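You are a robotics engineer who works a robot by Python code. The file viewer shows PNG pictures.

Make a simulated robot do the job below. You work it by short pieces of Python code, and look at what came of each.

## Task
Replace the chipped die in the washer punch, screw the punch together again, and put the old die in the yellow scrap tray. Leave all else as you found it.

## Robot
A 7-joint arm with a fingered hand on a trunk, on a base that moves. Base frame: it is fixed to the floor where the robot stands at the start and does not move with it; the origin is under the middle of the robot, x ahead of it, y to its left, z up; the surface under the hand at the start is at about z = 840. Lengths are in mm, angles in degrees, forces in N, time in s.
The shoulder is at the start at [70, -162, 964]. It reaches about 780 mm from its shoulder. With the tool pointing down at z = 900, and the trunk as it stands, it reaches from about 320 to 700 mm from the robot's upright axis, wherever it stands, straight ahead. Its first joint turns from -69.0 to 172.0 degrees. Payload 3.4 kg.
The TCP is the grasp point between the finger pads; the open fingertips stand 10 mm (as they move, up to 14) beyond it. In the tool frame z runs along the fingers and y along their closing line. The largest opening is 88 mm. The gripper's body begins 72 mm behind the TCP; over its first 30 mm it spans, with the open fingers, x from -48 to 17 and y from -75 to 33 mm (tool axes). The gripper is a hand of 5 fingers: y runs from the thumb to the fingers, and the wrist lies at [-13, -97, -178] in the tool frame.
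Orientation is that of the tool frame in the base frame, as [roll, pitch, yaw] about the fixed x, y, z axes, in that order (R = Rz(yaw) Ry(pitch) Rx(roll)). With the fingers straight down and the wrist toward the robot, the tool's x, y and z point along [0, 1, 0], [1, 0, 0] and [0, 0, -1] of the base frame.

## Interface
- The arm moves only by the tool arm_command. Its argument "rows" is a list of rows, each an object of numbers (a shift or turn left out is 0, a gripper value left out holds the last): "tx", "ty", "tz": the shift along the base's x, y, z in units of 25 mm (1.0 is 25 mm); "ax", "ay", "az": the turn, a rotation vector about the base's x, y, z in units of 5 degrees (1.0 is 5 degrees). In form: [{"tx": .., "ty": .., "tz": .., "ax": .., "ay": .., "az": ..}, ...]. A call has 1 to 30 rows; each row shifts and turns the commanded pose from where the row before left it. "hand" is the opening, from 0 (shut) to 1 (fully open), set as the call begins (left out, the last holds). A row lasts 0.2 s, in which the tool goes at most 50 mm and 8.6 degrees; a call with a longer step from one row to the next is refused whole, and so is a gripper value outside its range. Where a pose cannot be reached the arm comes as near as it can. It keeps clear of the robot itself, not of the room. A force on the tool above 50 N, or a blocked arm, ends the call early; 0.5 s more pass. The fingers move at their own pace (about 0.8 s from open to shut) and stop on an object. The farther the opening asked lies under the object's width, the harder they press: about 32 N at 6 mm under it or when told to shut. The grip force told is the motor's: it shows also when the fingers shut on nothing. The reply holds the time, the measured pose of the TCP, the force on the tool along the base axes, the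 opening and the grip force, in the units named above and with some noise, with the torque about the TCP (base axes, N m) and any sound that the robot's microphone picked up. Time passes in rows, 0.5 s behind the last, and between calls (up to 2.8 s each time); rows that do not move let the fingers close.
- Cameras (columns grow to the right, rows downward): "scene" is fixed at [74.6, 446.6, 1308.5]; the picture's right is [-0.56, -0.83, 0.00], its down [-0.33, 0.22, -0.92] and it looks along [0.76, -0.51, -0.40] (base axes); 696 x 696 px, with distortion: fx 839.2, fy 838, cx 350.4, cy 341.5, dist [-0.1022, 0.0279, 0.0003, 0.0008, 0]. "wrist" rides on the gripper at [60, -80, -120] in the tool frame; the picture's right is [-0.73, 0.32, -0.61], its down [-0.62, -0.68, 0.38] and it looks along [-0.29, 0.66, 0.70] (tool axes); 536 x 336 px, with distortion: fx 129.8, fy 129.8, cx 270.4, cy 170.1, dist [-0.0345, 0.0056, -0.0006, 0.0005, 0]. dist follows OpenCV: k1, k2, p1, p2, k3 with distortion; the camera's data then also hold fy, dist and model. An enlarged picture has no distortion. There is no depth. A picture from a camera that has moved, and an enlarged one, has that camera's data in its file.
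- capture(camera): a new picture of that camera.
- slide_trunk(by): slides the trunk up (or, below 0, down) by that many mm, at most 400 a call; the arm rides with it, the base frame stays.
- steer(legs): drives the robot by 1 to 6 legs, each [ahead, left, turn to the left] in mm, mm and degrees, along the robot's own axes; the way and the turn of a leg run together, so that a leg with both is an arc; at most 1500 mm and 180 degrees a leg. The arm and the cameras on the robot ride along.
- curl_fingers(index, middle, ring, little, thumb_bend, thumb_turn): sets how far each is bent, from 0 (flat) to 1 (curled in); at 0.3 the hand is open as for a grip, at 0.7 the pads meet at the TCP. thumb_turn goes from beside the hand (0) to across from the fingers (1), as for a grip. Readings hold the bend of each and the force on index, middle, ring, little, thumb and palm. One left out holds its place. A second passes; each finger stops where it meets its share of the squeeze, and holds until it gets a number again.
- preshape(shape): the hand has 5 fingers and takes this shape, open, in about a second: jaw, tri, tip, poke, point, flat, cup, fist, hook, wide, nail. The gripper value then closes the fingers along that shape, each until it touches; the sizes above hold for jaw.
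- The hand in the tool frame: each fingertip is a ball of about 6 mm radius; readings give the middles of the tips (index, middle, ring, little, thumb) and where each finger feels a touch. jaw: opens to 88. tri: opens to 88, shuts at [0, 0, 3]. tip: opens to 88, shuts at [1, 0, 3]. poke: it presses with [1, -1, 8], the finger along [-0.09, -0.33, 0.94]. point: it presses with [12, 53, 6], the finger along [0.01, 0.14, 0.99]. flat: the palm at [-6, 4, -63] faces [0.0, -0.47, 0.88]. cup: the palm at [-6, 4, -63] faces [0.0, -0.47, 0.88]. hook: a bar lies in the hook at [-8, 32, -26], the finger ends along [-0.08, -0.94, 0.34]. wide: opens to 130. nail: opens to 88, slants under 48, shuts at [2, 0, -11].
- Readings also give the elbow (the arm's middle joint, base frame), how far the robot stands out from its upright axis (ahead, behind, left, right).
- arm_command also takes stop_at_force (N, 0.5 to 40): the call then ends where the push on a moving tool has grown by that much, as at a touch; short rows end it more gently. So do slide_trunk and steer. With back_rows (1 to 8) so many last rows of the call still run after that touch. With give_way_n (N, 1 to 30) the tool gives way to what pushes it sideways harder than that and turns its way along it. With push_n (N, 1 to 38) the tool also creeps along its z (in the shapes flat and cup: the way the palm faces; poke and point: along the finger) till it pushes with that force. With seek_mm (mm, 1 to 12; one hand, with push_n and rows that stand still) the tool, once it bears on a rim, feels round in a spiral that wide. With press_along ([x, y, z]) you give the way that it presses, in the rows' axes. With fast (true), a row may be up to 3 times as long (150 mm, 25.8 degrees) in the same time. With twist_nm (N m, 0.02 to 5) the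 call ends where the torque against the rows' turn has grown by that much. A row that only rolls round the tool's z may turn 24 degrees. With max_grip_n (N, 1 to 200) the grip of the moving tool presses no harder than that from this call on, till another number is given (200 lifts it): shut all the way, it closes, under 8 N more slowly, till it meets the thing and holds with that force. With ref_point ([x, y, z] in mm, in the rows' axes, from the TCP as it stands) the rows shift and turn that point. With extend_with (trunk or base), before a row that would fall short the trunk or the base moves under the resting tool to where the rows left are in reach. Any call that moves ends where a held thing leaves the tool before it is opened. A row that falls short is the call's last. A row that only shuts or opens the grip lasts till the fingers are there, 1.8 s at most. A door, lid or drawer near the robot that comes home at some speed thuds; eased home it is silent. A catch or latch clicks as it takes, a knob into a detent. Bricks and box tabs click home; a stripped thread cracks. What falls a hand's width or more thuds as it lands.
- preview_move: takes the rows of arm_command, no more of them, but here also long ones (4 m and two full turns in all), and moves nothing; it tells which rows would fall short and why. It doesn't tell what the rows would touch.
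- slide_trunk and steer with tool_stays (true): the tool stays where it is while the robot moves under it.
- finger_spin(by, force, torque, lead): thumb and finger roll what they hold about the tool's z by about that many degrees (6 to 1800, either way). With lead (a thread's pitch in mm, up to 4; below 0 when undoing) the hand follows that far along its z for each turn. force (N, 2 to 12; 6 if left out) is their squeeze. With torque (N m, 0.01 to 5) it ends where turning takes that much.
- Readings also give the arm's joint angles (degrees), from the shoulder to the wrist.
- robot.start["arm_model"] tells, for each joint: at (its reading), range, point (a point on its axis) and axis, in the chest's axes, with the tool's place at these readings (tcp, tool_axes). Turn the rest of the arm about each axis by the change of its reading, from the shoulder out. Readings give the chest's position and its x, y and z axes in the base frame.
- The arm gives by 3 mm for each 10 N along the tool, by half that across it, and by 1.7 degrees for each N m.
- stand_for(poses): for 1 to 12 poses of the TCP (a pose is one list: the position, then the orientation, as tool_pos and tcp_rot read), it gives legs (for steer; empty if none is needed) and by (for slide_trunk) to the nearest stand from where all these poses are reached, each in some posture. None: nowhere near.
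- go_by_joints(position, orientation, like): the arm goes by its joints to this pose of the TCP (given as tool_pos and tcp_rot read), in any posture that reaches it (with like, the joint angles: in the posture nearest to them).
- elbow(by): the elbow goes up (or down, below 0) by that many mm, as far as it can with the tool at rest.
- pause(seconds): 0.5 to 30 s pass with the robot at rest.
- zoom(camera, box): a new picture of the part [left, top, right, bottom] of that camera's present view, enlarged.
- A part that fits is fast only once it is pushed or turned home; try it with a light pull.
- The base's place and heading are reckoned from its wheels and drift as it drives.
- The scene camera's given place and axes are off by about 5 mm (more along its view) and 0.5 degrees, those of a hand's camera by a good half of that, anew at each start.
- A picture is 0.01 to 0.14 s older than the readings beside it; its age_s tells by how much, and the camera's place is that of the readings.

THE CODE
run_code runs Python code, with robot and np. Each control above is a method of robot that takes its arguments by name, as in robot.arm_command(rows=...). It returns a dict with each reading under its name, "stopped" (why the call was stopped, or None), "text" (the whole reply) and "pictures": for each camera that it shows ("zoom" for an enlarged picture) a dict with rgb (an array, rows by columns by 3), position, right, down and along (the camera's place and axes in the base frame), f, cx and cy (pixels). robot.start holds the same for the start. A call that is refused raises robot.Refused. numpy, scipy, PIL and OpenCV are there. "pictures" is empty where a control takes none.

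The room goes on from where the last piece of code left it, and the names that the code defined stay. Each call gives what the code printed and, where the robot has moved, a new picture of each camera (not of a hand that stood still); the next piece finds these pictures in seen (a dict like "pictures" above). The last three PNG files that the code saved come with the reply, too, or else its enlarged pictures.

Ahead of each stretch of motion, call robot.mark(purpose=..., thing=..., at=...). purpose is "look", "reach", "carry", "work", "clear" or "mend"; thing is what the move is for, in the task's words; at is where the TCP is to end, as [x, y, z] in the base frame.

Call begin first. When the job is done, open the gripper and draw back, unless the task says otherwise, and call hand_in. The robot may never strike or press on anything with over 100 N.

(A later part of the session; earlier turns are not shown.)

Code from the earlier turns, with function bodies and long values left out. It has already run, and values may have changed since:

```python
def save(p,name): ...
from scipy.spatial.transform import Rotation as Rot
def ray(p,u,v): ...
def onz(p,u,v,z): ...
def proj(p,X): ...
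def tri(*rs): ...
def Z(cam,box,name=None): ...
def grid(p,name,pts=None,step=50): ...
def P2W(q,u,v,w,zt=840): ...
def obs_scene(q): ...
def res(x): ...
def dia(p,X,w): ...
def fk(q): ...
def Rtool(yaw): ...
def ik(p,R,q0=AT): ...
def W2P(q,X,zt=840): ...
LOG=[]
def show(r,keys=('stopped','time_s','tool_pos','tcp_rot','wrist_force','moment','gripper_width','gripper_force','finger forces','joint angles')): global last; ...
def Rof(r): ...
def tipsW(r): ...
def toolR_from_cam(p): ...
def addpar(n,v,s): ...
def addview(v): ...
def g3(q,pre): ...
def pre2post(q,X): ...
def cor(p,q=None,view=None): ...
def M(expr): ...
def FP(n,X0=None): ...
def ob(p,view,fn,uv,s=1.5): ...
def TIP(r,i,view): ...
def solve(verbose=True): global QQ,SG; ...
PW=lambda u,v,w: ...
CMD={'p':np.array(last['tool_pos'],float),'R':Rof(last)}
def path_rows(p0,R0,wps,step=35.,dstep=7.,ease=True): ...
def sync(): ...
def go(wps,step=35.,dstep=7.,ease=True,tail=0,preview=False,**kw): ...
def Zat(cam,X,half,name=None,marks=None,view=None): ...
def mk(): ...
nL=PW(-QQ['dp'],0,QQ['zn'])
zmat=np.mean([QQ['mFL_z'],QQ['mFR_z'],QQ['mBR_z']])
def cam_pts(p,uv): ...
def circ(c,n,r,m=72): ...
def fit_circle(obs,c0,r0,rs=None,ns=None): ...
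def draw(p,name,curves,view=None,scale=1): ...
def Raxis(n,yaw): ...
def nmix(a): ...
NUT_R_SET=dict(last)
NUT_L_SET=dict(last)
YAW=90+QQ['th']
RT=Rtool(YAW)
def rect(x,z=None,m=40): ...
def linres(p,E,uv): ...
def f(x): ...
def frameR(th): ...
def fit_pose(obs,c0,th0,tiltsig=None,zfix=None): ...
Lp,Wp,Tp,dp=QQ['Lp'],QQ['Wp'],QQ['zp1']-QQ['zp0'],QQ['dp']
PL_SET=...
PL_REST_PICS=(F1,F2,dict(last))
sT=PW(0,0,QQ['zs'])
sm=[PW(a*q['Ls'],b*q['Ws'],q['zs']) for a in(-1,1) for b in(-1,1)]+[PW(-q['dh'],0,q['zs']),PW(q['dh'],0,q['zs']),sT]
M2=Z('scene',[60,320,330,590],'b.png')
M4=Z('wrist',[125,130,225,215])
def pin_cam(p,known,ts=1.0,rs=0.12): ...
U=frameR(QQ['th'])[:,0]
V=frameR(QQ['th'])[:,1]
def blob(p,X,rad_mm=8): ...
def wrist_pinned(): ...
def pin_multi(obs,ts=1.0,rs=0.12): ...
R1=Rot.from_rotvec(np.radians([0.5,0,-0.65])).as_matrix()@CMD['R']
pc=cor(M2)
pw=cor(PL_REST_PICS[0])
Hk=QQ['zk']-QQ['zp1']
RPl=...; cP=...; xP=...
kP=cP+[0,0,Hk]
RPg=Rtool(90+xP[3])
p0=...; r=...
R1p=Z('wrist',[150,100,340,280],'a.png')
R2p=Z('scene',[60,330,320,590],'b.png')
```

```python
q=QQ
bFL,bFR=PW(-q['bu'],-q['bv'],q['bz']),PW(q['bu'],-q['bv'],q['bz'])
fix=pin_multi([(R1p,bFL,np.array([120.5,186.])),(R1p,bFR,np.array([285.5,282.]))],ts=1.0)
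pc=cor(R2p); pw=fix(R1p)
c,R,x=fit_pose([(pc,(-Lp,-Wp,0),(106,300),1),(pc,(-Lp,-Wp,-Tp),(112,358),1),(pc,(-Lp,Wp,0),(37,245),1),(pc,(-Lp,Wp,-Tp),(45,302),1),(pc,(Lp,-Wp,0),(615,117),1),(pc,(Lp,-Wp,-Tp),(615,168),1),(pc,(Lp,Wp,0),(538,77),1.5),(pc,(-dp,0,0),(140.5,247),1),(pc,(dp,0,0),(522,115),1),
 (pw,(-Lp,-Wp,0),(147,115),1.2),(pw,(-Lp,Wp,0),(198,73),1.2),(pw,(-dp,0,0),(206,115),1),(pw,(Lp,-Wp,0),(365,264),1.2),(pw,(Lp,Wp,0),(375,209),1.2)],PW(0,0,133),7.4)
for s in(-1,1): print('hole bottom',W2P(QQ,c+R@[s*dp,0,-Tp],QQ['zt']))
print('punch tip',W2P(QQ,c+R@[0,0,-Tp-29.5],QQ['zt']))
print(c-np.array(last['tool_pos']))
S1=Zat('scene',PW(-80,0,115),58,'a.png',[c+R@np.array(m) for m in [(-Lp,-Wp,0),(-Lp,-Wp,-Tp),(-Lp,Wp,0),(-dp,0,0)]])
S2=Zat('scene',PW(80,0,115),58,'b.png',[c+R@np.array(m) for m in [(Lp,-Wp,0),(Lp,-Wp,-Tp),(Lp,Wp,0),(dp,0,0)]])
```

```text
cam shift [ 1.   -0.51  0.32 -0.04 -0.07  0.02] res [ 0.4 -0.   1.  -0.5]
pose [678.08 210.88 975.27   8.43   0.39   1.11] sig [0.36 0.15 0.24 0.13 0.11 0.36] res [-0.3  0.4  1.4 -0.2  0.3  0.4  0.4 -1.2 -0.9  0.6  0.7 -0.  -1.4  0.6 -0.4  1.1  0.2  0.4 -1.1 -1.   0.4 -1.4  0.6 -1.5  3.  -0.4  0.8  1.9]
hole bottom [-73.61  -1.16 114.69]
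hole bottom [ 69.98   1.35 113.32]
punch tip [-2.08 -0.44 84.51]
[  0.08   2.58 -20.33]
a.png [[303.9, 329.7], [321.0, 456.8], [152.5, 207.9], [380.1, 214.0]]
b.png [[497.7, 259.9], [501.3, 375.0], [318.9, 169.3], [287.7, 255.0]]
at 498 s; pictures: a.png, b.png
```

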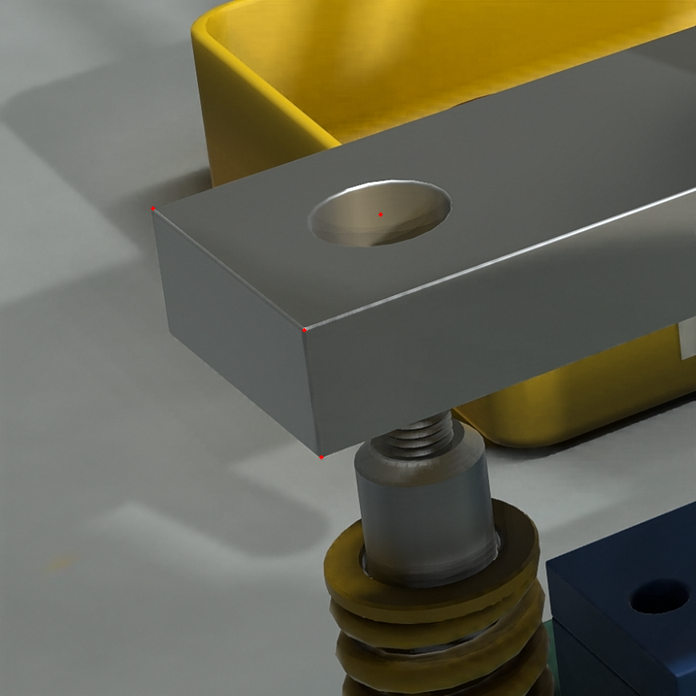

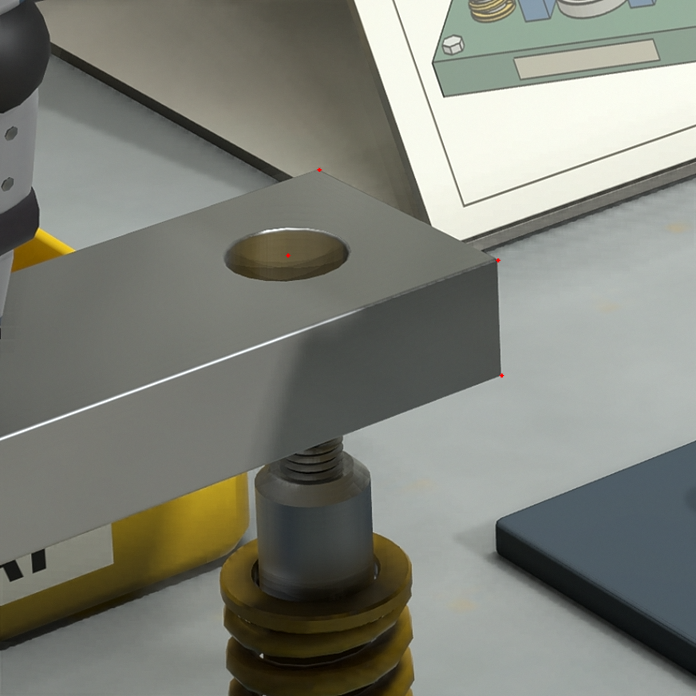

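```python
p0=CMD['p']+1.5*U-0.45*V; R1=Rot.from_rotvec(np.radians([-0.4,-0.6,-1.0])).as_matrix()@CMD['R']
r=go([(p0-[0,0,4],R1),(p0-[0,0,39],None)],step=2.4,ease=False,stop_at_force=11.0); print(r.get('touch'))
pm=[PW(a*Lp,b*Wp,z) for a in(-1,1) for b in(-1,1) for z in (QQ['zp1'],QQ['zp0'])]
R1p=Z('wrist',[150,100,340,280],'a.png'); R2p=Z('scene',[60,350,330,620]); draw(R2p,'b.png',[pm])
```

```text
stopped: None | time_s: 502.0 | tool_pos: [676.2, 207.3, 961.0] | tcp_rot: [179.4, 0.3, 96.5] | wrist_force: [1.2, -1.5, 1.0] | moment: [0.06, -0.06, 0.02] | gripper_width: 18.1 | gripper_force: 21.7 | finger forces: [13.2, 10.3, 0.0, 0.2, 21.1, 0.1] | joint angles: [126.1, 13.9, -119.3, 119.8, 71.6, -62.1, 105.5]
   extra {'touch': [[8.1, 14.9, 2.8], [-5.6, 13.3, 3.9], None, None, [0.2, -13.9, 1.9]], "joints allow a turn about the tool's z of": [80.0, -50.0]}
   err [-0.55 -0.45  2.  ] [ 0.17 -0.03  0.08] rows 17
[[8.1, 14.9, 2.8], [-5.6, 13.3, 3.9], None, None, [0.2, -13.9, 1.9]]
at 502 s; pictures: scene, wrist, a.png, b.png
```

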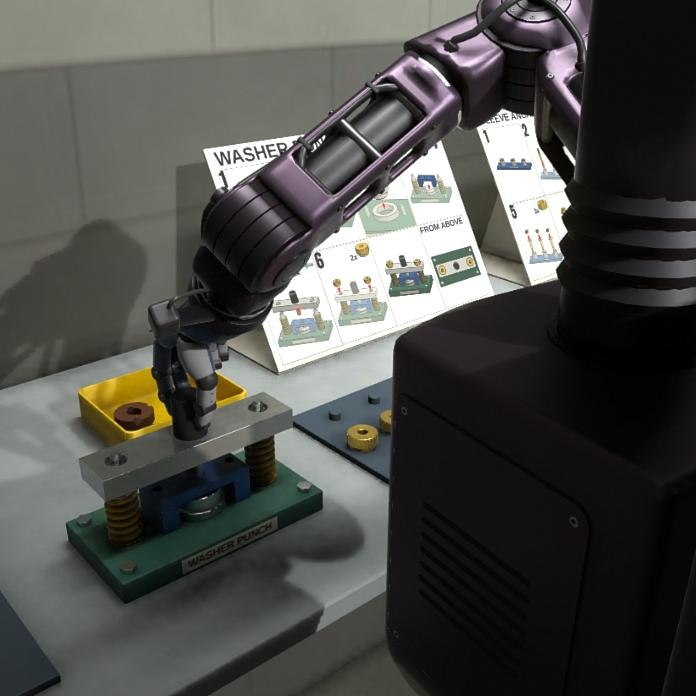

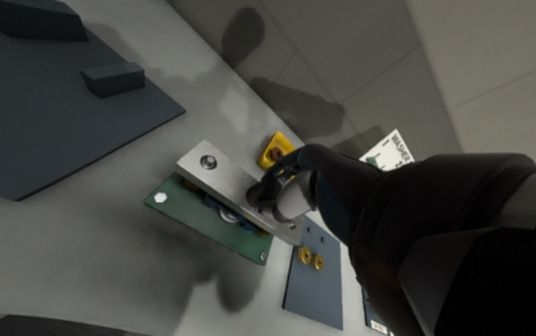

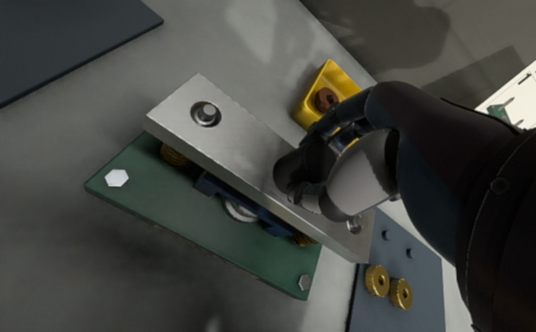

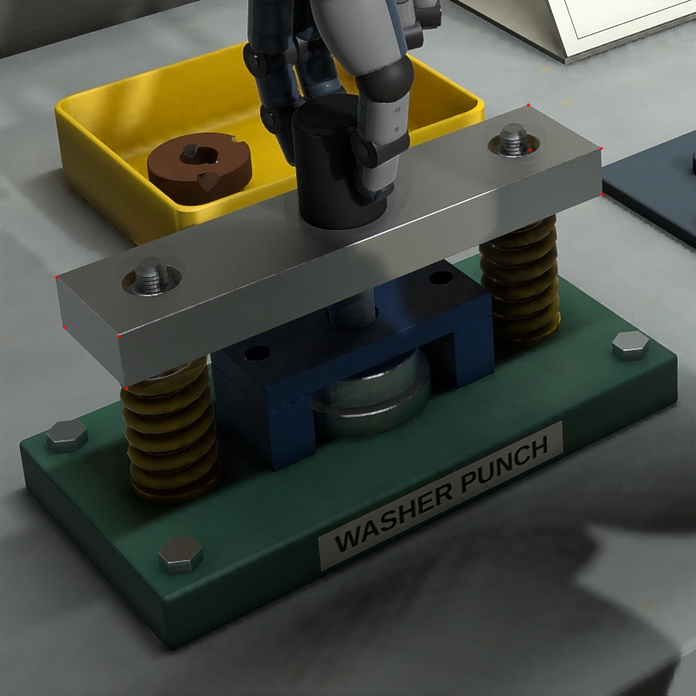

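```python
robot.mark(purpose='clear',thing='top plate',at=(CMD['p']+[0,0,40]).tolist())
r=go([(CMD['p'],None)],hand=0.55,tail=1)
Hn=QQ['zn']-QQ['zp1']
mL=onz(cor(M4),200,106,zmat+Hn); mR=onz(cor(M4),362,224,zmat+Hn); print(mL,mR,NUT_L_SET['tool_pos'],NUT_R_SET['tool_pos'])
RM=Rtool(110)
robot.mark(purpose='reach',thing='left nut',at=(mL-[0,0,3.5]).tolist())
p0=CMD['p'].copy()
r=go([(p0+[0,0,34],None),(PW(60,0,158),Rtool(100)),(PW(160,0,130),Rtool(106)),(mL+[0,0,55],RM),(mL+[0,0,20],RM)],step=32,tail=1); stT=r
T1=Zat('wrist',mL,60,None); draw(T1,'a.png',[circ(mL,[0,0,1],15.55),circ(mR,[0,0,1],15.55)],scale=2)
T2=Zat('scene',mL+[0,0,10],58,None); draw(T2,'b.png',[circ(mL,[0,0,1],15.55),tipsW(r)])
T3=Z('scene',[60,350,330,620],'c.png')
```

```text
stopped: None | time_s: 504.4 | tool_pos: [676.3, 207.1, 961.2] | tcp_rot: [179.6, 0.4, 96.4] | wrist_force: [-0.6, -0.1, -0.1] | moment: [-0.01, 0.01, 0.01] | gripper_width: 48.3 | gripper_force: 0.1 | finger forces: [0.1, 0.0, 0.0, 0.1, 0.0, 0.1] | joint angles: [126.1, 14.0, -119.2, 119.7, 71.9, -62.1, 105.2]
   extra {'mean force': [-0.1, -0.11, -0.65], "joints allow a turn about the tool's z of": [80.0, -50.0]}
   err [-0.45 -0.65  2.2 ] [ 0.05  0.15 -0.02] rows 2
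[703.65   7.63 864.88] [712.38 -40.29 864.88] [702.2, 8.8, 862.4] [713.2, -39.0, 860.3]
stopped: None | time_s: 508.1 | tool_pos: [702.5, 7.4, 883.5] | tcp_rot: [180.0, -0.1, 110.1] | wrist_force: [-0.2, -0.1, 0.6] | moment: [0.04, -0.02, 0.02] | gripper_width: 48.3 | gripper_force: 0.0 | finger forces: [0.0, 0.0, 0.0, 0.0, 0.0, 0.0] | joint angles: [111.9, 57.6, -124.5, 123.4, 57.4, -46.8, 60.7]
   extra {"joints allow a turn about the tool's z of": [120.0, -20.0]}
   err [-1.15 -0.23 -1.38] [0.09 0.03 0.1 ] rows 14
at 508 s; pictures: scene, wrist, a.png, b.png, c.png
```

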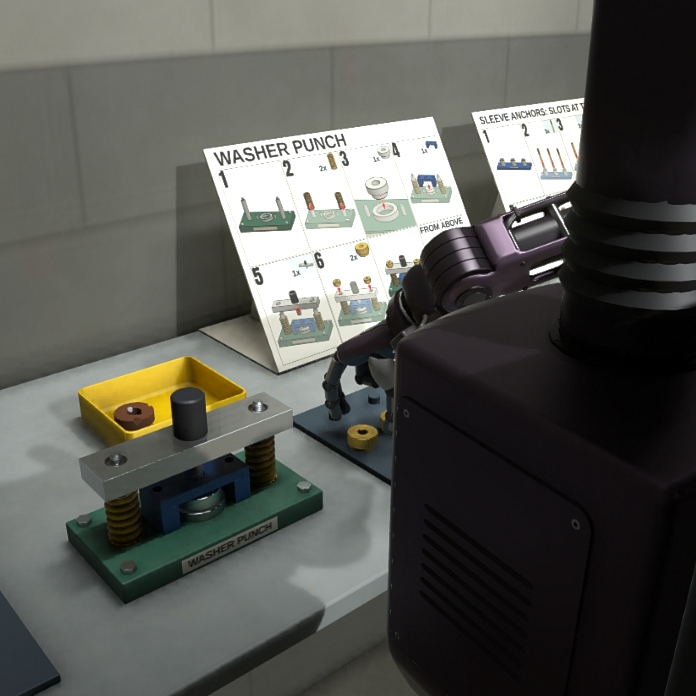

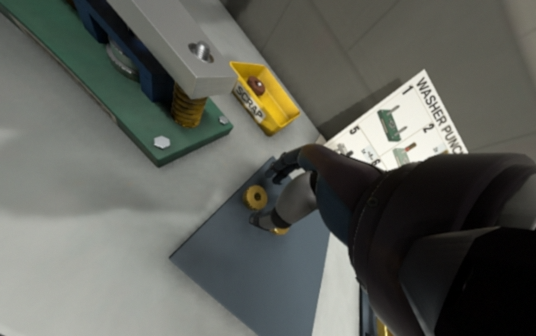

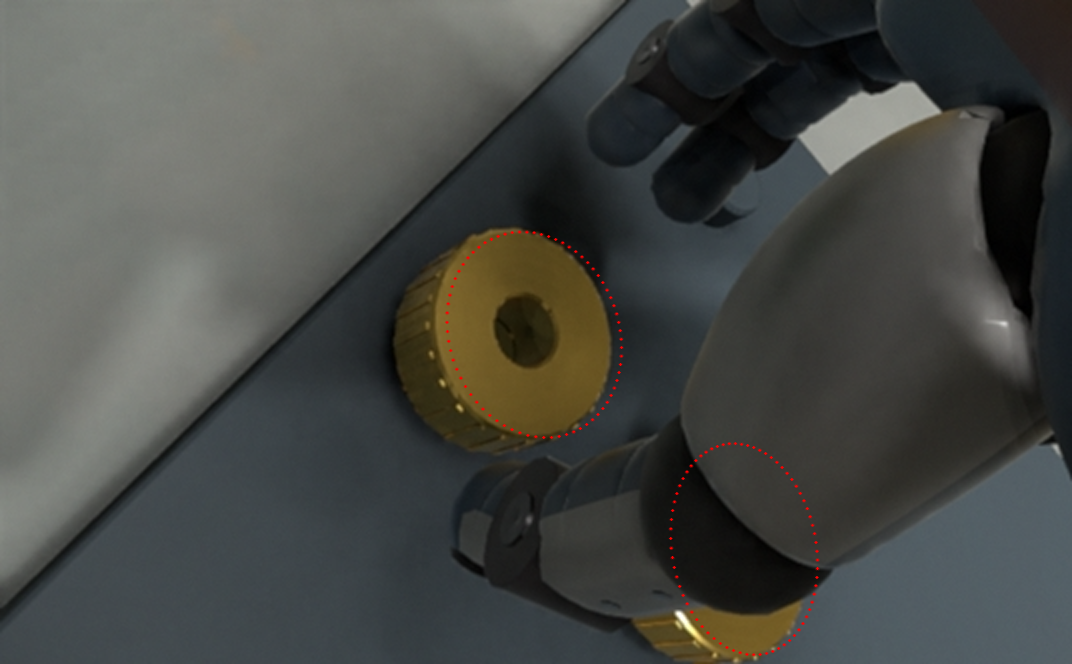

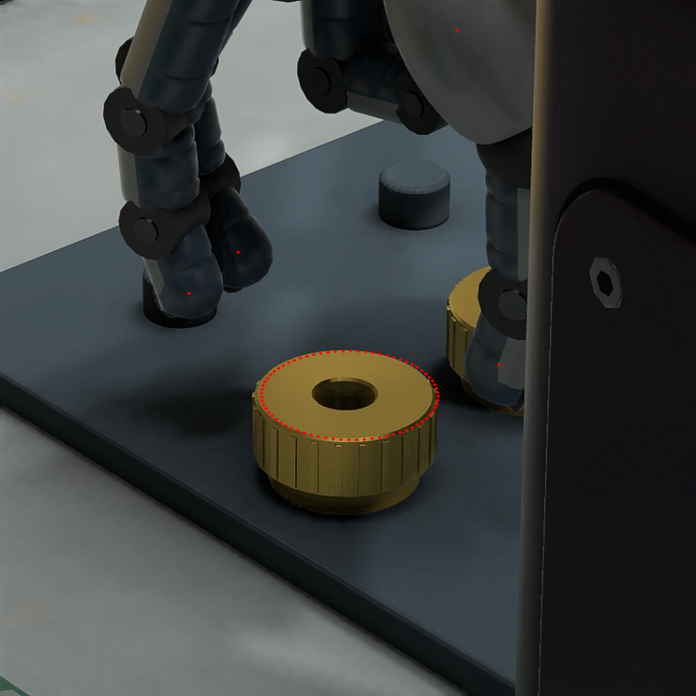

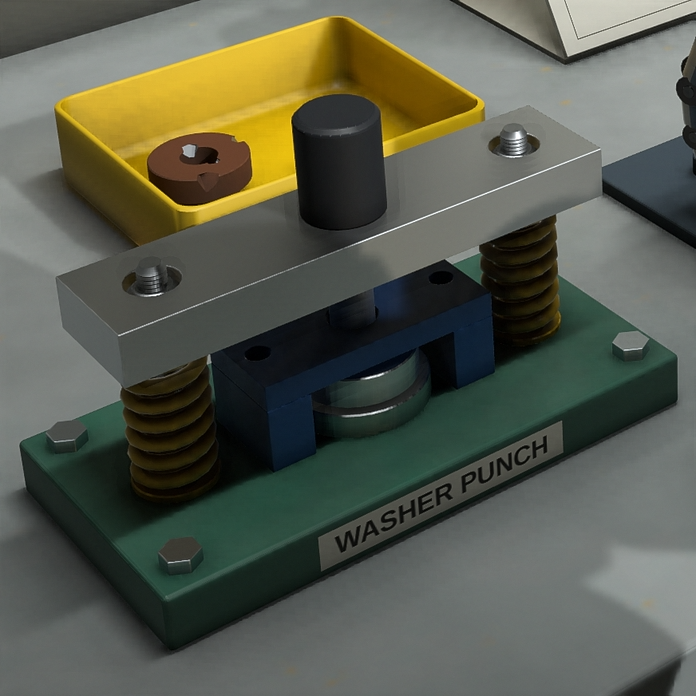

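```python
loc=onz(cor(T1),262.5,164.8,mL[2]); d=loc-np.array(last['tool_pos']); print(loc,d)
r=go([(CMD['p']+[d[0],d[1],-22.3],None)],step=11)
r=go([(CMD['p'],None)],hand=0,max_grip_n=10,tail=7); print(r['fingertips'],r.get('touch'))
T4=Zat('wrist',mL,45,'c.png')
if min(r['finger forces'][0],r['finger forces'][1],r['finger forces'][4])>2:
    hovL=nL+[-0.5,0.3,13-3.5]
    robot.mark(purpose='carry',thing='left nut',at=(nL+[0,0,3]).tolist())
    p0=CMD['p'].copy()
    wps=[(p0+[0,0,45],None),(PW(150,0,140),Rtool(125)),(PW(50,0,166),Rtool(155)),(PW(-45,0,166),Rtool(188)),(hovL+[0,0,18],Rtool(198)),(hovL,Rtool(200))]
    r=go(wps,step=26,dstep=7,tail=2); print(r['fingertips'],r.get('touch'))
stU=r
U1=Zat('wrist',nL+[0,0,5],60,'a.png'); U2=Zat('scene',nL+[0,0,5],58,'b.png')
```

```text
[701.85   8.99 864.88] [ -0.65   1.59 -18.62]
stopped: None | time_s: 509.1 | tool_pos: [704.0, 8.5, 860.7] | tcp_rot: [180.0, -0.1, 110.1] | wrist_force: [-0.4, -0.2, 0.4] | moment: [0.0, -0.01, 0.01] | gripper_width: 48.3 | gripper_force: 0.1 | finger forces: [0.0, 0.0, 0.0, 0.0, 0.0, 0.1] | joint angles: [107.6, 57.1, -124.3, 122.7, 52.3, -45.7, 63.5]
   extra {"joints allow a turn about the tool's z of": [130.0, -20.0]}
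   err [ 0.99 -0.72 -1.88] [0.09 0.03 0.1 ] rows 4
stopped: None | time_s: 511.9 | tool_pos: [704.2, 9.0, 861.0] | tcp_rot: [180.0, -0.1, 110.1] | wrist_force: [0.6, 0.3, -0.8] | moment: [0.0, -0.01, 0.01] | gripper_width: 24.2 | gripper_force: 7.0 | finger forces: [3.6, 3.5, 0.1, 0.0, 7.0, 0.0] | joint angles: [107.7, 57.0, -124.3, 122.7, 52.4, -45.7, 63.5]
   extra {'mean force': [-0.01, -0.05, 0.13], 'touch': [[5.7, 14.2, 2.6], [-7.4, 13.9, 3.2], None, None, [-1.1, -15.8, 3.4]], "joints allow a turn about the tool's z of": [130.0, -20.0]}
   err [ 1.19 -0.22 -1.58] [0.09 0.03 0.1 ] rows 8
[[7.2, 18.0, 3.6], [-7.3, 18.1, 3.4], [-20.9, -4.6, -54.7], [-29.6, -5.7, -58.5], [-0.3, -21.6, 2.8]] [[5.7, 14.2, 2.6], [-7.4, 13.9, 3.2], None, None, [-1.1, -15.8, 3.4]]
stopped: None | time_s: 517.2 | tool_pos: [668.0, 280.9, 964.6] | tcp_rot: [180.0, 0.1, -159.8] | wrist_force: [0.5, 0.8, -0.6] | moment: [0.02, -0.04, 0.02] | gripper_width: 24.0 | gripper_force: 10.3 | finger forces: [4.5, 5.2, 0.0, 0.0, 9.2, 0.0] | joint angles: [98.9, 14.6, -93.0, 85.5, 123.9, -62.1, -45.6]
   extra {'mean force': [0.26, 0.11, -0.87], 'touch': [[5.8, 13.4, 3.5], [-6.9, 13.3, 2.5], None, None, [-0.8, -16.4, 2.8]], "joints allow a turn about the tool's z of": [150.0, -30.0]}
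   err [-0.06  0.19 -2.3 ] [ 0.03 -0.09  0.2 ] rows 24
[[6.7, 17.4, 3.0], [-7.3, 18.1, 3.4], [-20.4, -4.4, -55.8], [-31.0, -4.8, -58.6], [-1.0, -19.6, 2.7]] [[5.8, 13.4, 3.5], [-6.9, 13.3, 2.5], None, None, [-0.8, -16.4, 2.8]]
at 517 s; pictures: scene, wrist, c.png, a.png, b.png
```

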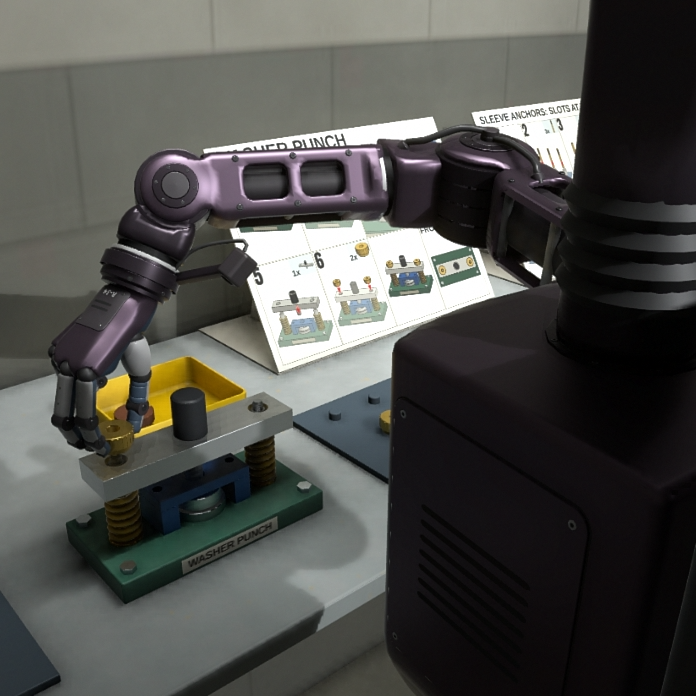

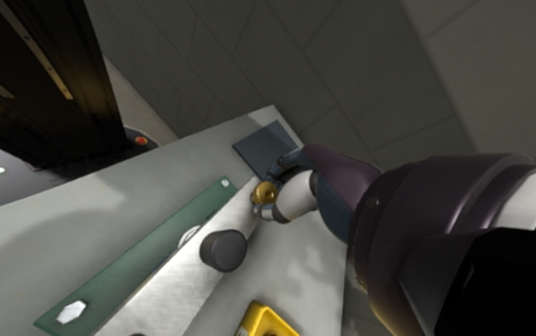

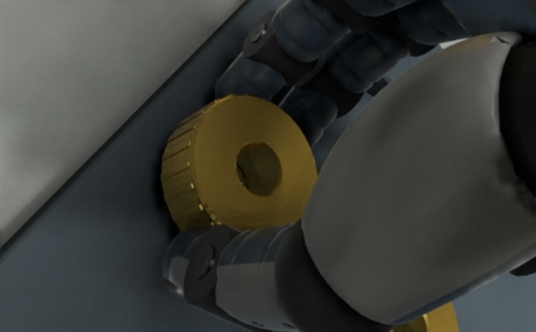

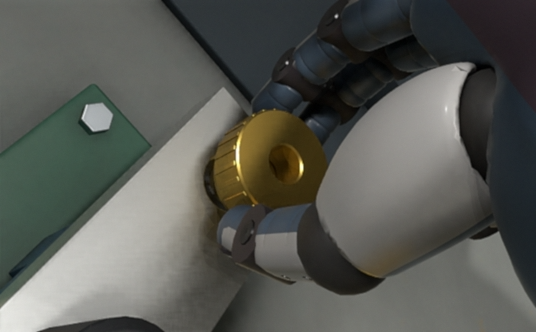

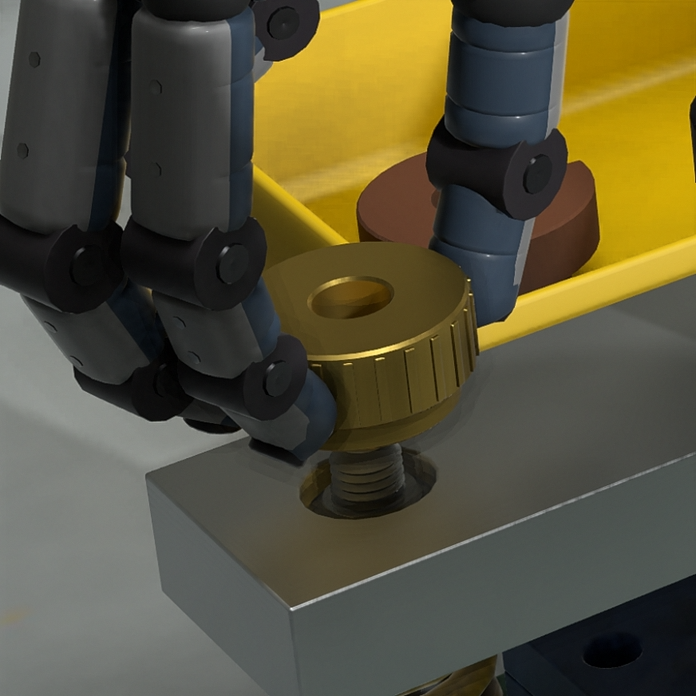

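```python
fix=pin_multi([(U1,bFL,np.array([96.5,117.])),(U1,PW(-Lp,-Wp,QQ['zp1']),np.array([224,87.]))])
pc=cor(U2); pw=fix(U1)
X,e=tri(ray(pc,351,297.5),ray(pw,286,163)); print(W2P(QQ,X,QQ['zt']),e)
c,n,rr=fit_circle([(pc,[(275,265),(320,247),(365,242),(420,248),(455,265),(467,290),(445,323),(400,346),(350,356),(310,357)],(351,297.5)),(pw,[(238,150),(244,124),(262,110),(285,112),(310,128),(245,185),(258,203)],(286,163))],X,15.55)
print(W2P(QQ,c,QQ['zt']),'bottom',W2P(QQ,c-Hn*n,QQ['zt']),'target u',-dp)
print('in tool',Rof(last).T@(c-np.array(last['tool_pos'])))
draw(U2,'b.png',[circ(c,n,rr),circ(c-Hn*n,n,13),circ(PW(-dp,0,QQ['zp1']),[0,0,1],9.5)]); draw(U1,'a.png',[circ(c,n,rr)],scale=2)
```

```text
cam shift [-0.35 -0.18 -0.3  -0.01  0.01  0.01] res [ 0.3  0.1 -0.5 -0.1]
[-70.52   0.65 127.43] [0.19, 0.19]
circle [669.26 279.26 969.36] n [-0.04 -0.01  1.  ] tilt 2.1 r 15.39 res [ 0.1 -1.1  0.2  0.9  0.4 -0.5  0.4  0.3  0.6 -0.3  1.3  0.9  0.  -2.1 -1.5  1.5  1.7 -0.2  0.3  0.7 -0.5]
[-70.57   0.54 127.49] bottom [-70.65   1.17 110.23] target u -71.80732582998468
in tool [-0.62 -1.97 -4.76]
at 517 s; pictures: b.png, a.png
```

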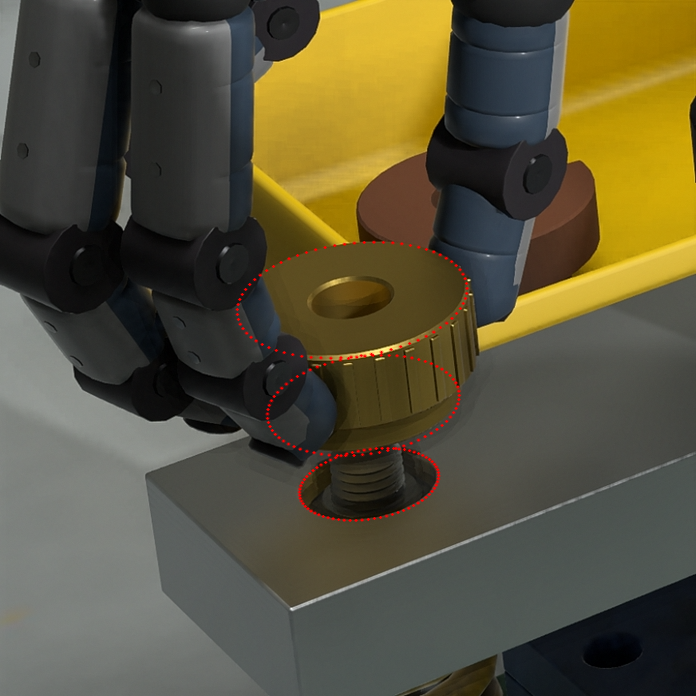

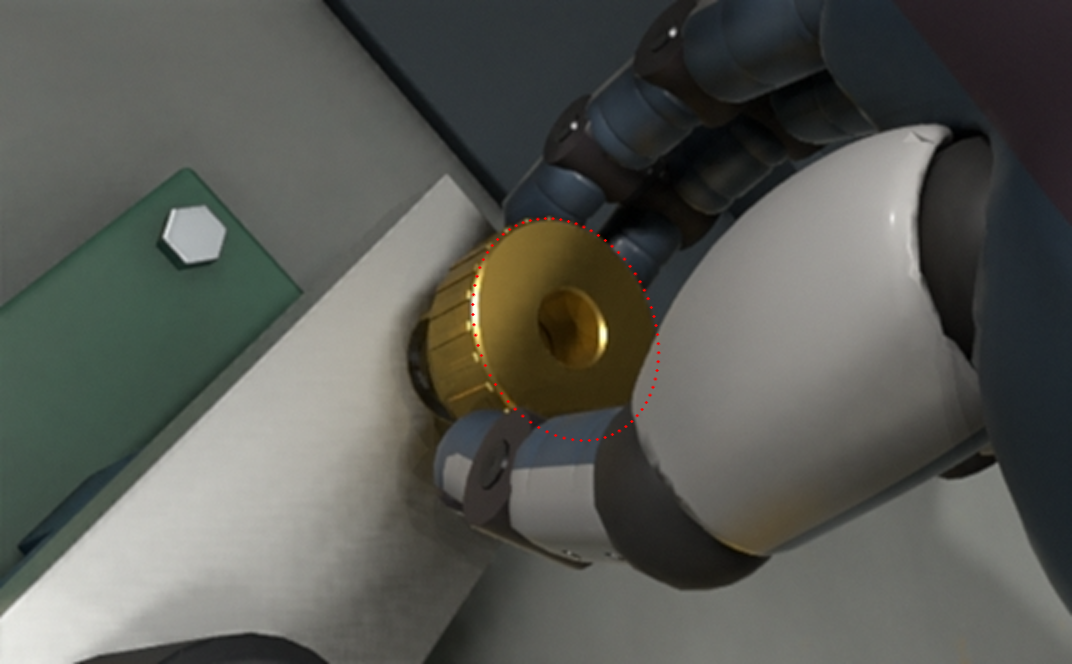

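```python
p0=CMD['p']-1.2*U-0.85*V; R1=Rot.from_rotvec(np.radians([0,0.7,0])).as_matrix()@CMD['R']
r=go([(p0-[0,0,1.5],R1),(p0-[0,0,9.5],None)],step=1.2,ease=False,stop_at_force=3.0); print(r.get('touch'))
U1=Zat('wrist',nL+[0,0,5],60,'a.png'); U2=Zat('scene',nL+[0,0,5],58,None)
draw(U2,'b.png',[[PW(-dp,0,QQ['zn']+k) for k in range(0,13,2)],circ(PW(-dp,0,QQ['zn']+6.5),[0,0,1],15.5)])
```

```text
stopped: stopped in row 9: the force on the tool changed by as much as was asked; the commanded pose now lies on the row's line, as far along as the tool got | time_s: 519.7 | tool_pos: [667.1, 282.7, 958.0] | tcp_rot: [179.9, -0.6, -159.8] | wrist_force: [-1.5, -2.0, 1.0] | moment: [0.05, 0.02, 0.03] | gripper_width: 24.1 | gripper_force: 10.0 | finger forces: [4.7, 5.0, 0.0, 0.0, 10.3, 0.1] | joint angles: [97.9, 14.1, -93.0, 84.7, 123.8, -62.2, -45.9]
   extra {'touch': [[5.9, 14.1, 2.7], [-6.7, 14.6, 2.2], None, None, [-0.7, -16.3, 2.2]], "joints allow a turn about the tool's z of": [150.0, -30.0], 'stopped in row 9': "the force on the tool changed by as much as was asked; the commanded pose now lies on the row's line, as far along as the tool got"}
time_s: 519.7
tool_pos: [667.1, 282.7, 958.0]
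tcp_rot: [179.9, -0.6, -159.8]
wrist_force: [-1.5, -2.0, 1.0]
moment: [0.05, 0.02, 0.03]
gripper_width: 24.1
gripper_force: 10.0
shape: tri
bend: [0.6, 0.6, 1.0, 1.0, 0.58, 1.0]
finger forces: [4.7, 5.0, 0.0, 0.0, 10.3, 0.1]
fingertips: [[6.7, 17.4, 3.0], [-7.3, 18.1, 3.4], [-20.4, -4.4, -55.8], [-31.0, -4.8, -58.6], [0.3, -19.9, 2.8]]
touch: [[5.9, 14.1, 2.7], [-6.7, 14.6, 2.2], -, -, [-0.7, -16.3, 2.2]]
joint angles: [97.9, 14.1, -93.0, 84.7, 123.8, -62.2, -45.9]
elbow: [603.3, -40.9, 1133.7]
joints allow a turn about the tool's z of: [150.0, -30.0]
trunk travel left (down, up): [-580.0, 360.0]
robot x, y, heading: [225.5, 163.0, 0.3]
stands out: [543.0, 261.0, 261.0, 271.0]
chest position: [226.1, 166.3, 1093.2]
chest axes: [[1.0, 0.0068, -0.0006], [-0.0068, 1.0, 0.0012], [0.0006, -0.0011, 1.0]]
stopped in row 9: the force on the tool changed by as much as was asked; the commanded pose now lies on the row's line, as far along as the tool got
   err [0.04 0.91 0.6 ] [-0.11 -0.1   0.2 ] rows 9
[[5.9, 14.1, 2.7], [-6.7, 14.6, 2.2], None, None, [-0.7, -16.3, 2.2]]
at 520 s; pictures: scene, wrist, a.png, b.png
```

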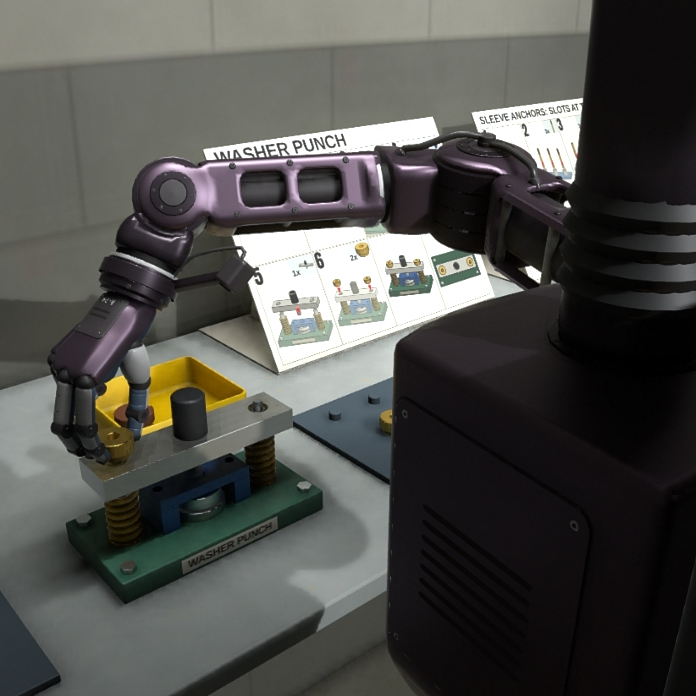

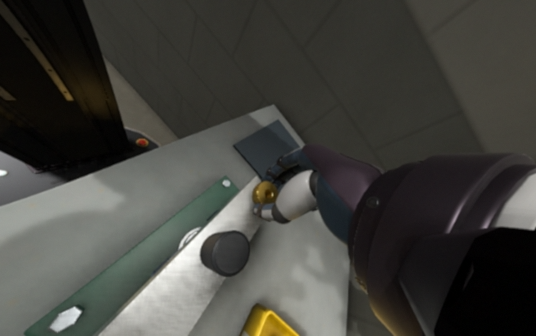

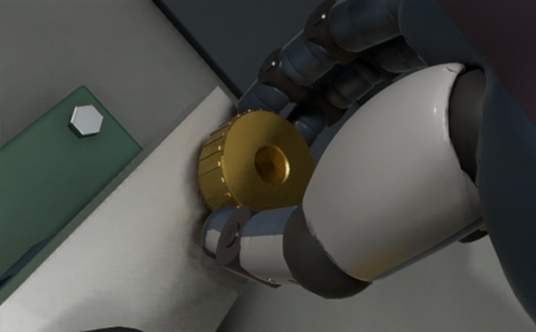

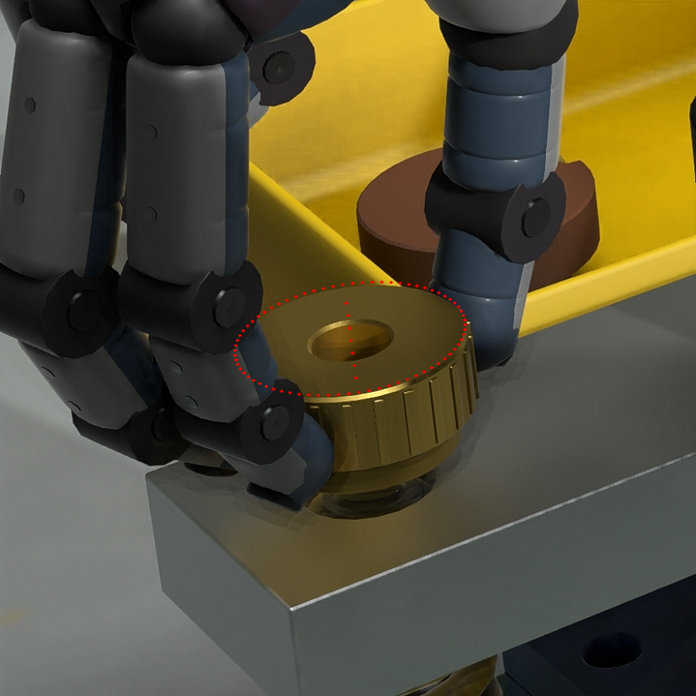

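```python
robot.mark(purpose='work',thing='left nut',at=(nL+[0,0,-4]).tolist())
rows=[{'az':-a/5,'tz':-a/360*1.5/25} for a in [4]+[8]*15+[4]]
rows[0].update(tx=-0.2/25,ty=-0.4/25)
r=show(robot.arm_command(rows=rows,push_n=3,twist_nm=0.2,ref_point=[0.9,-1.0,0])); print(r['text']); sync()
U1=Zat('wrist',nL+[0,0,5],60,'a.png'); U2=Zat('scene',nL+[0,0,5],58,None)
draw(U2,'b.png',[[PW(-dp,0,QQ['zn']+k) for k in range(0,13,2)],circ(PW(-dp,0,QQ['zn']+5.5),[0,0,1],15.5)])
```

```text
stopped: None | time_s: 523.5 | tool_pos: [669.2, 281.9, 958.2] | tcp_rot: [179.4, -0.8, 72.3] | wrist_force: [-0.8, 2.5, 2.1] | moment: [-0.01, 0.0, -0.01] | gripper_width: 24.2 | gripper_force: 10.0 | finger forces: [4.9, 4.5, 0.0, 0.0, 10.1, 0.1] | joint angles: [120.6, -4.4, -111.3, 102.8, 82.8, -80.8, 124.2]
   extra {'touch': [[6.1, 13.4, 3.3], [-7.3, 13.7, 2.9], None, None, [-1.1, -17.0, 2.9]], "joints allow a turn about the tool's z of": [30.0, -160.0]}
time_s: 523.5
tool_pos: [669.2, 281.9, 958.2]
tcp_rot: [179.4, -0.8, 72.3]
wrist_force: [-0.8, 2.5, 2.1]
moment: [-0.01, 0.0, -0.01]
gripper_width: 24.2
gripper_force: 10.0
shape: tri
bend: [0.6, 0.6, 1.0, 1.0, 0.58, 1.0]
finger forces: [4.9, 4.5, 0.0, 0.0, 10.1, 0.1]
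fingertips: [[7.2, 16.3, 2.3], [-7.3, 18.1, 3.4], [-20.4, -4.4, -55.8], [-31.0, -4.8, -58.6], [0.0, -21.3, 3.1]]
touch: [[6.1, 13.4, 3.3], [-7.3, 13.7, 2.9], -, -, [-1.1, -17.0, 2.9]]
joint angles: [120.6, -4.4, -111.3, 102.8, 82.8, -80.8, 124.2]
elbow: [565.7, 55.2, 1238.1]
joints allow a turn about the tool's z of: [30.0, -160.0]
trunk travel left (down, up): [-580.0, 360.0]
robot x, y, heading: [225.6, 163.0, 0.3]
stands out: [490.0, 261.0, 261.0, 261.0]
chest position: [225.7, 167.1, 1094.4]
chest axes: [[1.0, 0.0068, -0.0004], [-0.0068, 1.0, -0.0002], [0.0004, 0.0002, 1.0]]
at 524 s; pictures: scene, wrist, a.png, b.png
```

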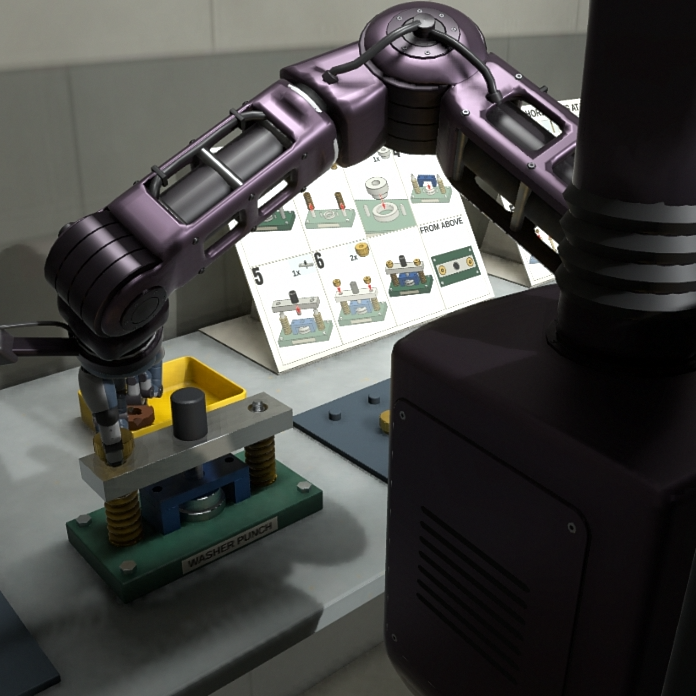

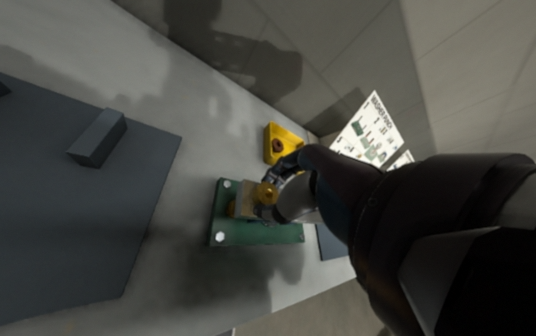

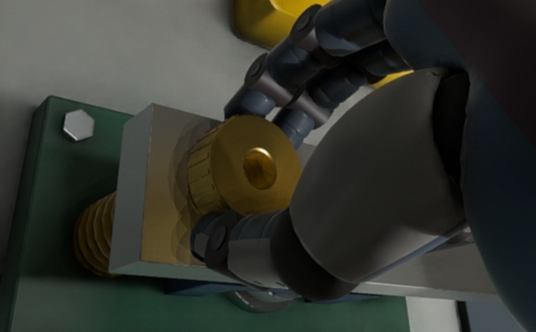

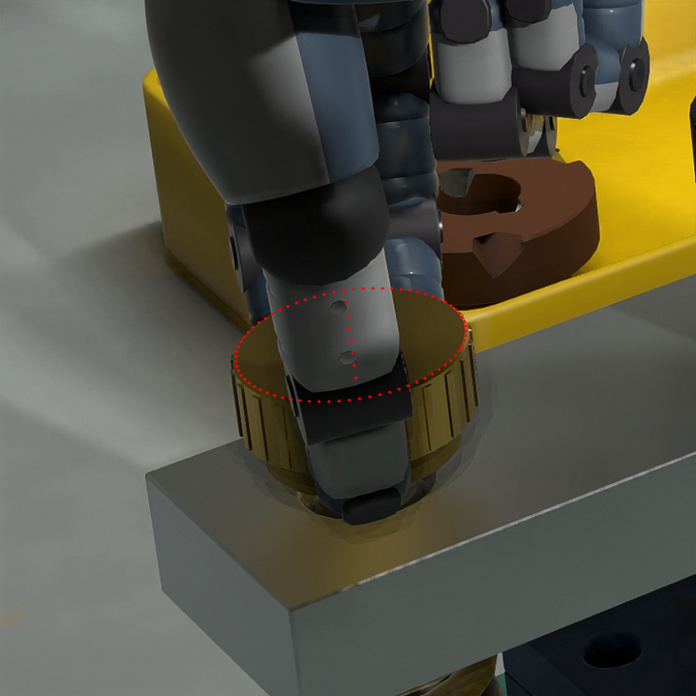

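```python
def quiet(r):
    global last
    last=r; LOG.append({k:v for k,v in r.items() if k!='pictures'}); return r
def yaw_now():
    R=CMD['R']; return np.degrees(np.arctan2(R[1,0],R[0,0]))%360
def stroke(stud,h,y0,y1,grip=13,tw=0.18,dturn=10.,dback=14.):
    """open, swing back to y0 with the nut top h above its seat, close, turn to y1"""
    p=np.array([stud[0],stud[1],stud[2]+h-3.8])
    rows,pp,RR=path_rows(CMD['p'],CMD['R'],[(p,Rtool(y0))],step=20,dstep=dback)
    r=quiet(robot.arm_command(rows=[{'tx':0.}]+rows,hand=0.47)); CMD['p'],CMD['R']=pp,RR
    if r['stopped']: print(r['text']); sync(); return r,None
    e=np.array(r['tool_pos'])-p; t0=r['time_s']
    CMD['p']=CMD['p']+0.4*e
    p1=p-[0,0,(y0-y1)/360*1.5]
    rows,pp,RR=path_rows(CMD['p'],CMD['R'],[(p1,Rtool(y1))],step=20,dstep=dturn)
    r=quiet(robot.arm_command(rows=[{'tx':0.}]*2+rows,hand=0,max_grip_n=grip,twist_nm=tw)); CMD['p'],CMD['R']=pp,RR
    if r['stopped']: sync()
    yend=r['tcp_rot'][2]%360
    print(f"t {t0}->{r['time_s']} err {e.round(1)} pos {r['tool_pos']} rot {r['tcp_rot']} F {r['wrist_force']} M {r['moment']} ff {r['finger forces']} q6 {r['joint angles'][5]} stop {r['stopped']}")
    return r,y0-yend
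studL=np.array([668.4,280.6,nL[2]]); hL=5.5
for i in range(3):
    r,a=stroke(studL,hL,203,78)
    if a is None: break
    hL-=a/360*1.5
    if r['stopped']: break
print(hL)
U1=Zat('wrist',nL+[0,0,5],60,'a.png'); U2=Zat('scene',nL+[0,0,5],58,None)
draw(U2,'b.png',[circ(PW(-dp,0,QQ['zn']+hL),[0,0,1],15.5)])
```

```text
t 527.5->532.4 err [-0.2 -0.4 -2.1] pos [667.0, 280.7, 957.0] rot [-179.6, 0.0, 77.8] F [-2.4, 0.2, 0.8] M [0.0, 0.0, 0.04] ff [5.8, 5.8, 0.0, 0.0, 13.2, 0.0] q6 -78.6 stop None
t 536.5->541.5 err [ 0.5 -0.8 -0.6] pos [666.7, 280.0, 956.7] rot [-179.6, 0.0, 77.7] F [-2.9, -0.4, 0.5] M [0.0, 0.03, 0.08] ff [6.0, 5.7, 0.0, 0.0, 13.3, 0.0] q6 -79.7 stop None
t 545.4->550.5 err [-0.5 -1.2 -1.2] pos [668.1, 281.1, 957.7] rot [-179.7, -0.1, 77.9] F [-1.7, 2.9, -0.1] M [0.02, 0.0, 0.04] ff [6.6, 5.1, 0.0, 0.0, 12.0, 0.1] q6 -80.1 stop None
3.9349999999999996
at 550 s; pictures: scene, wrist, a.png, b.png
```

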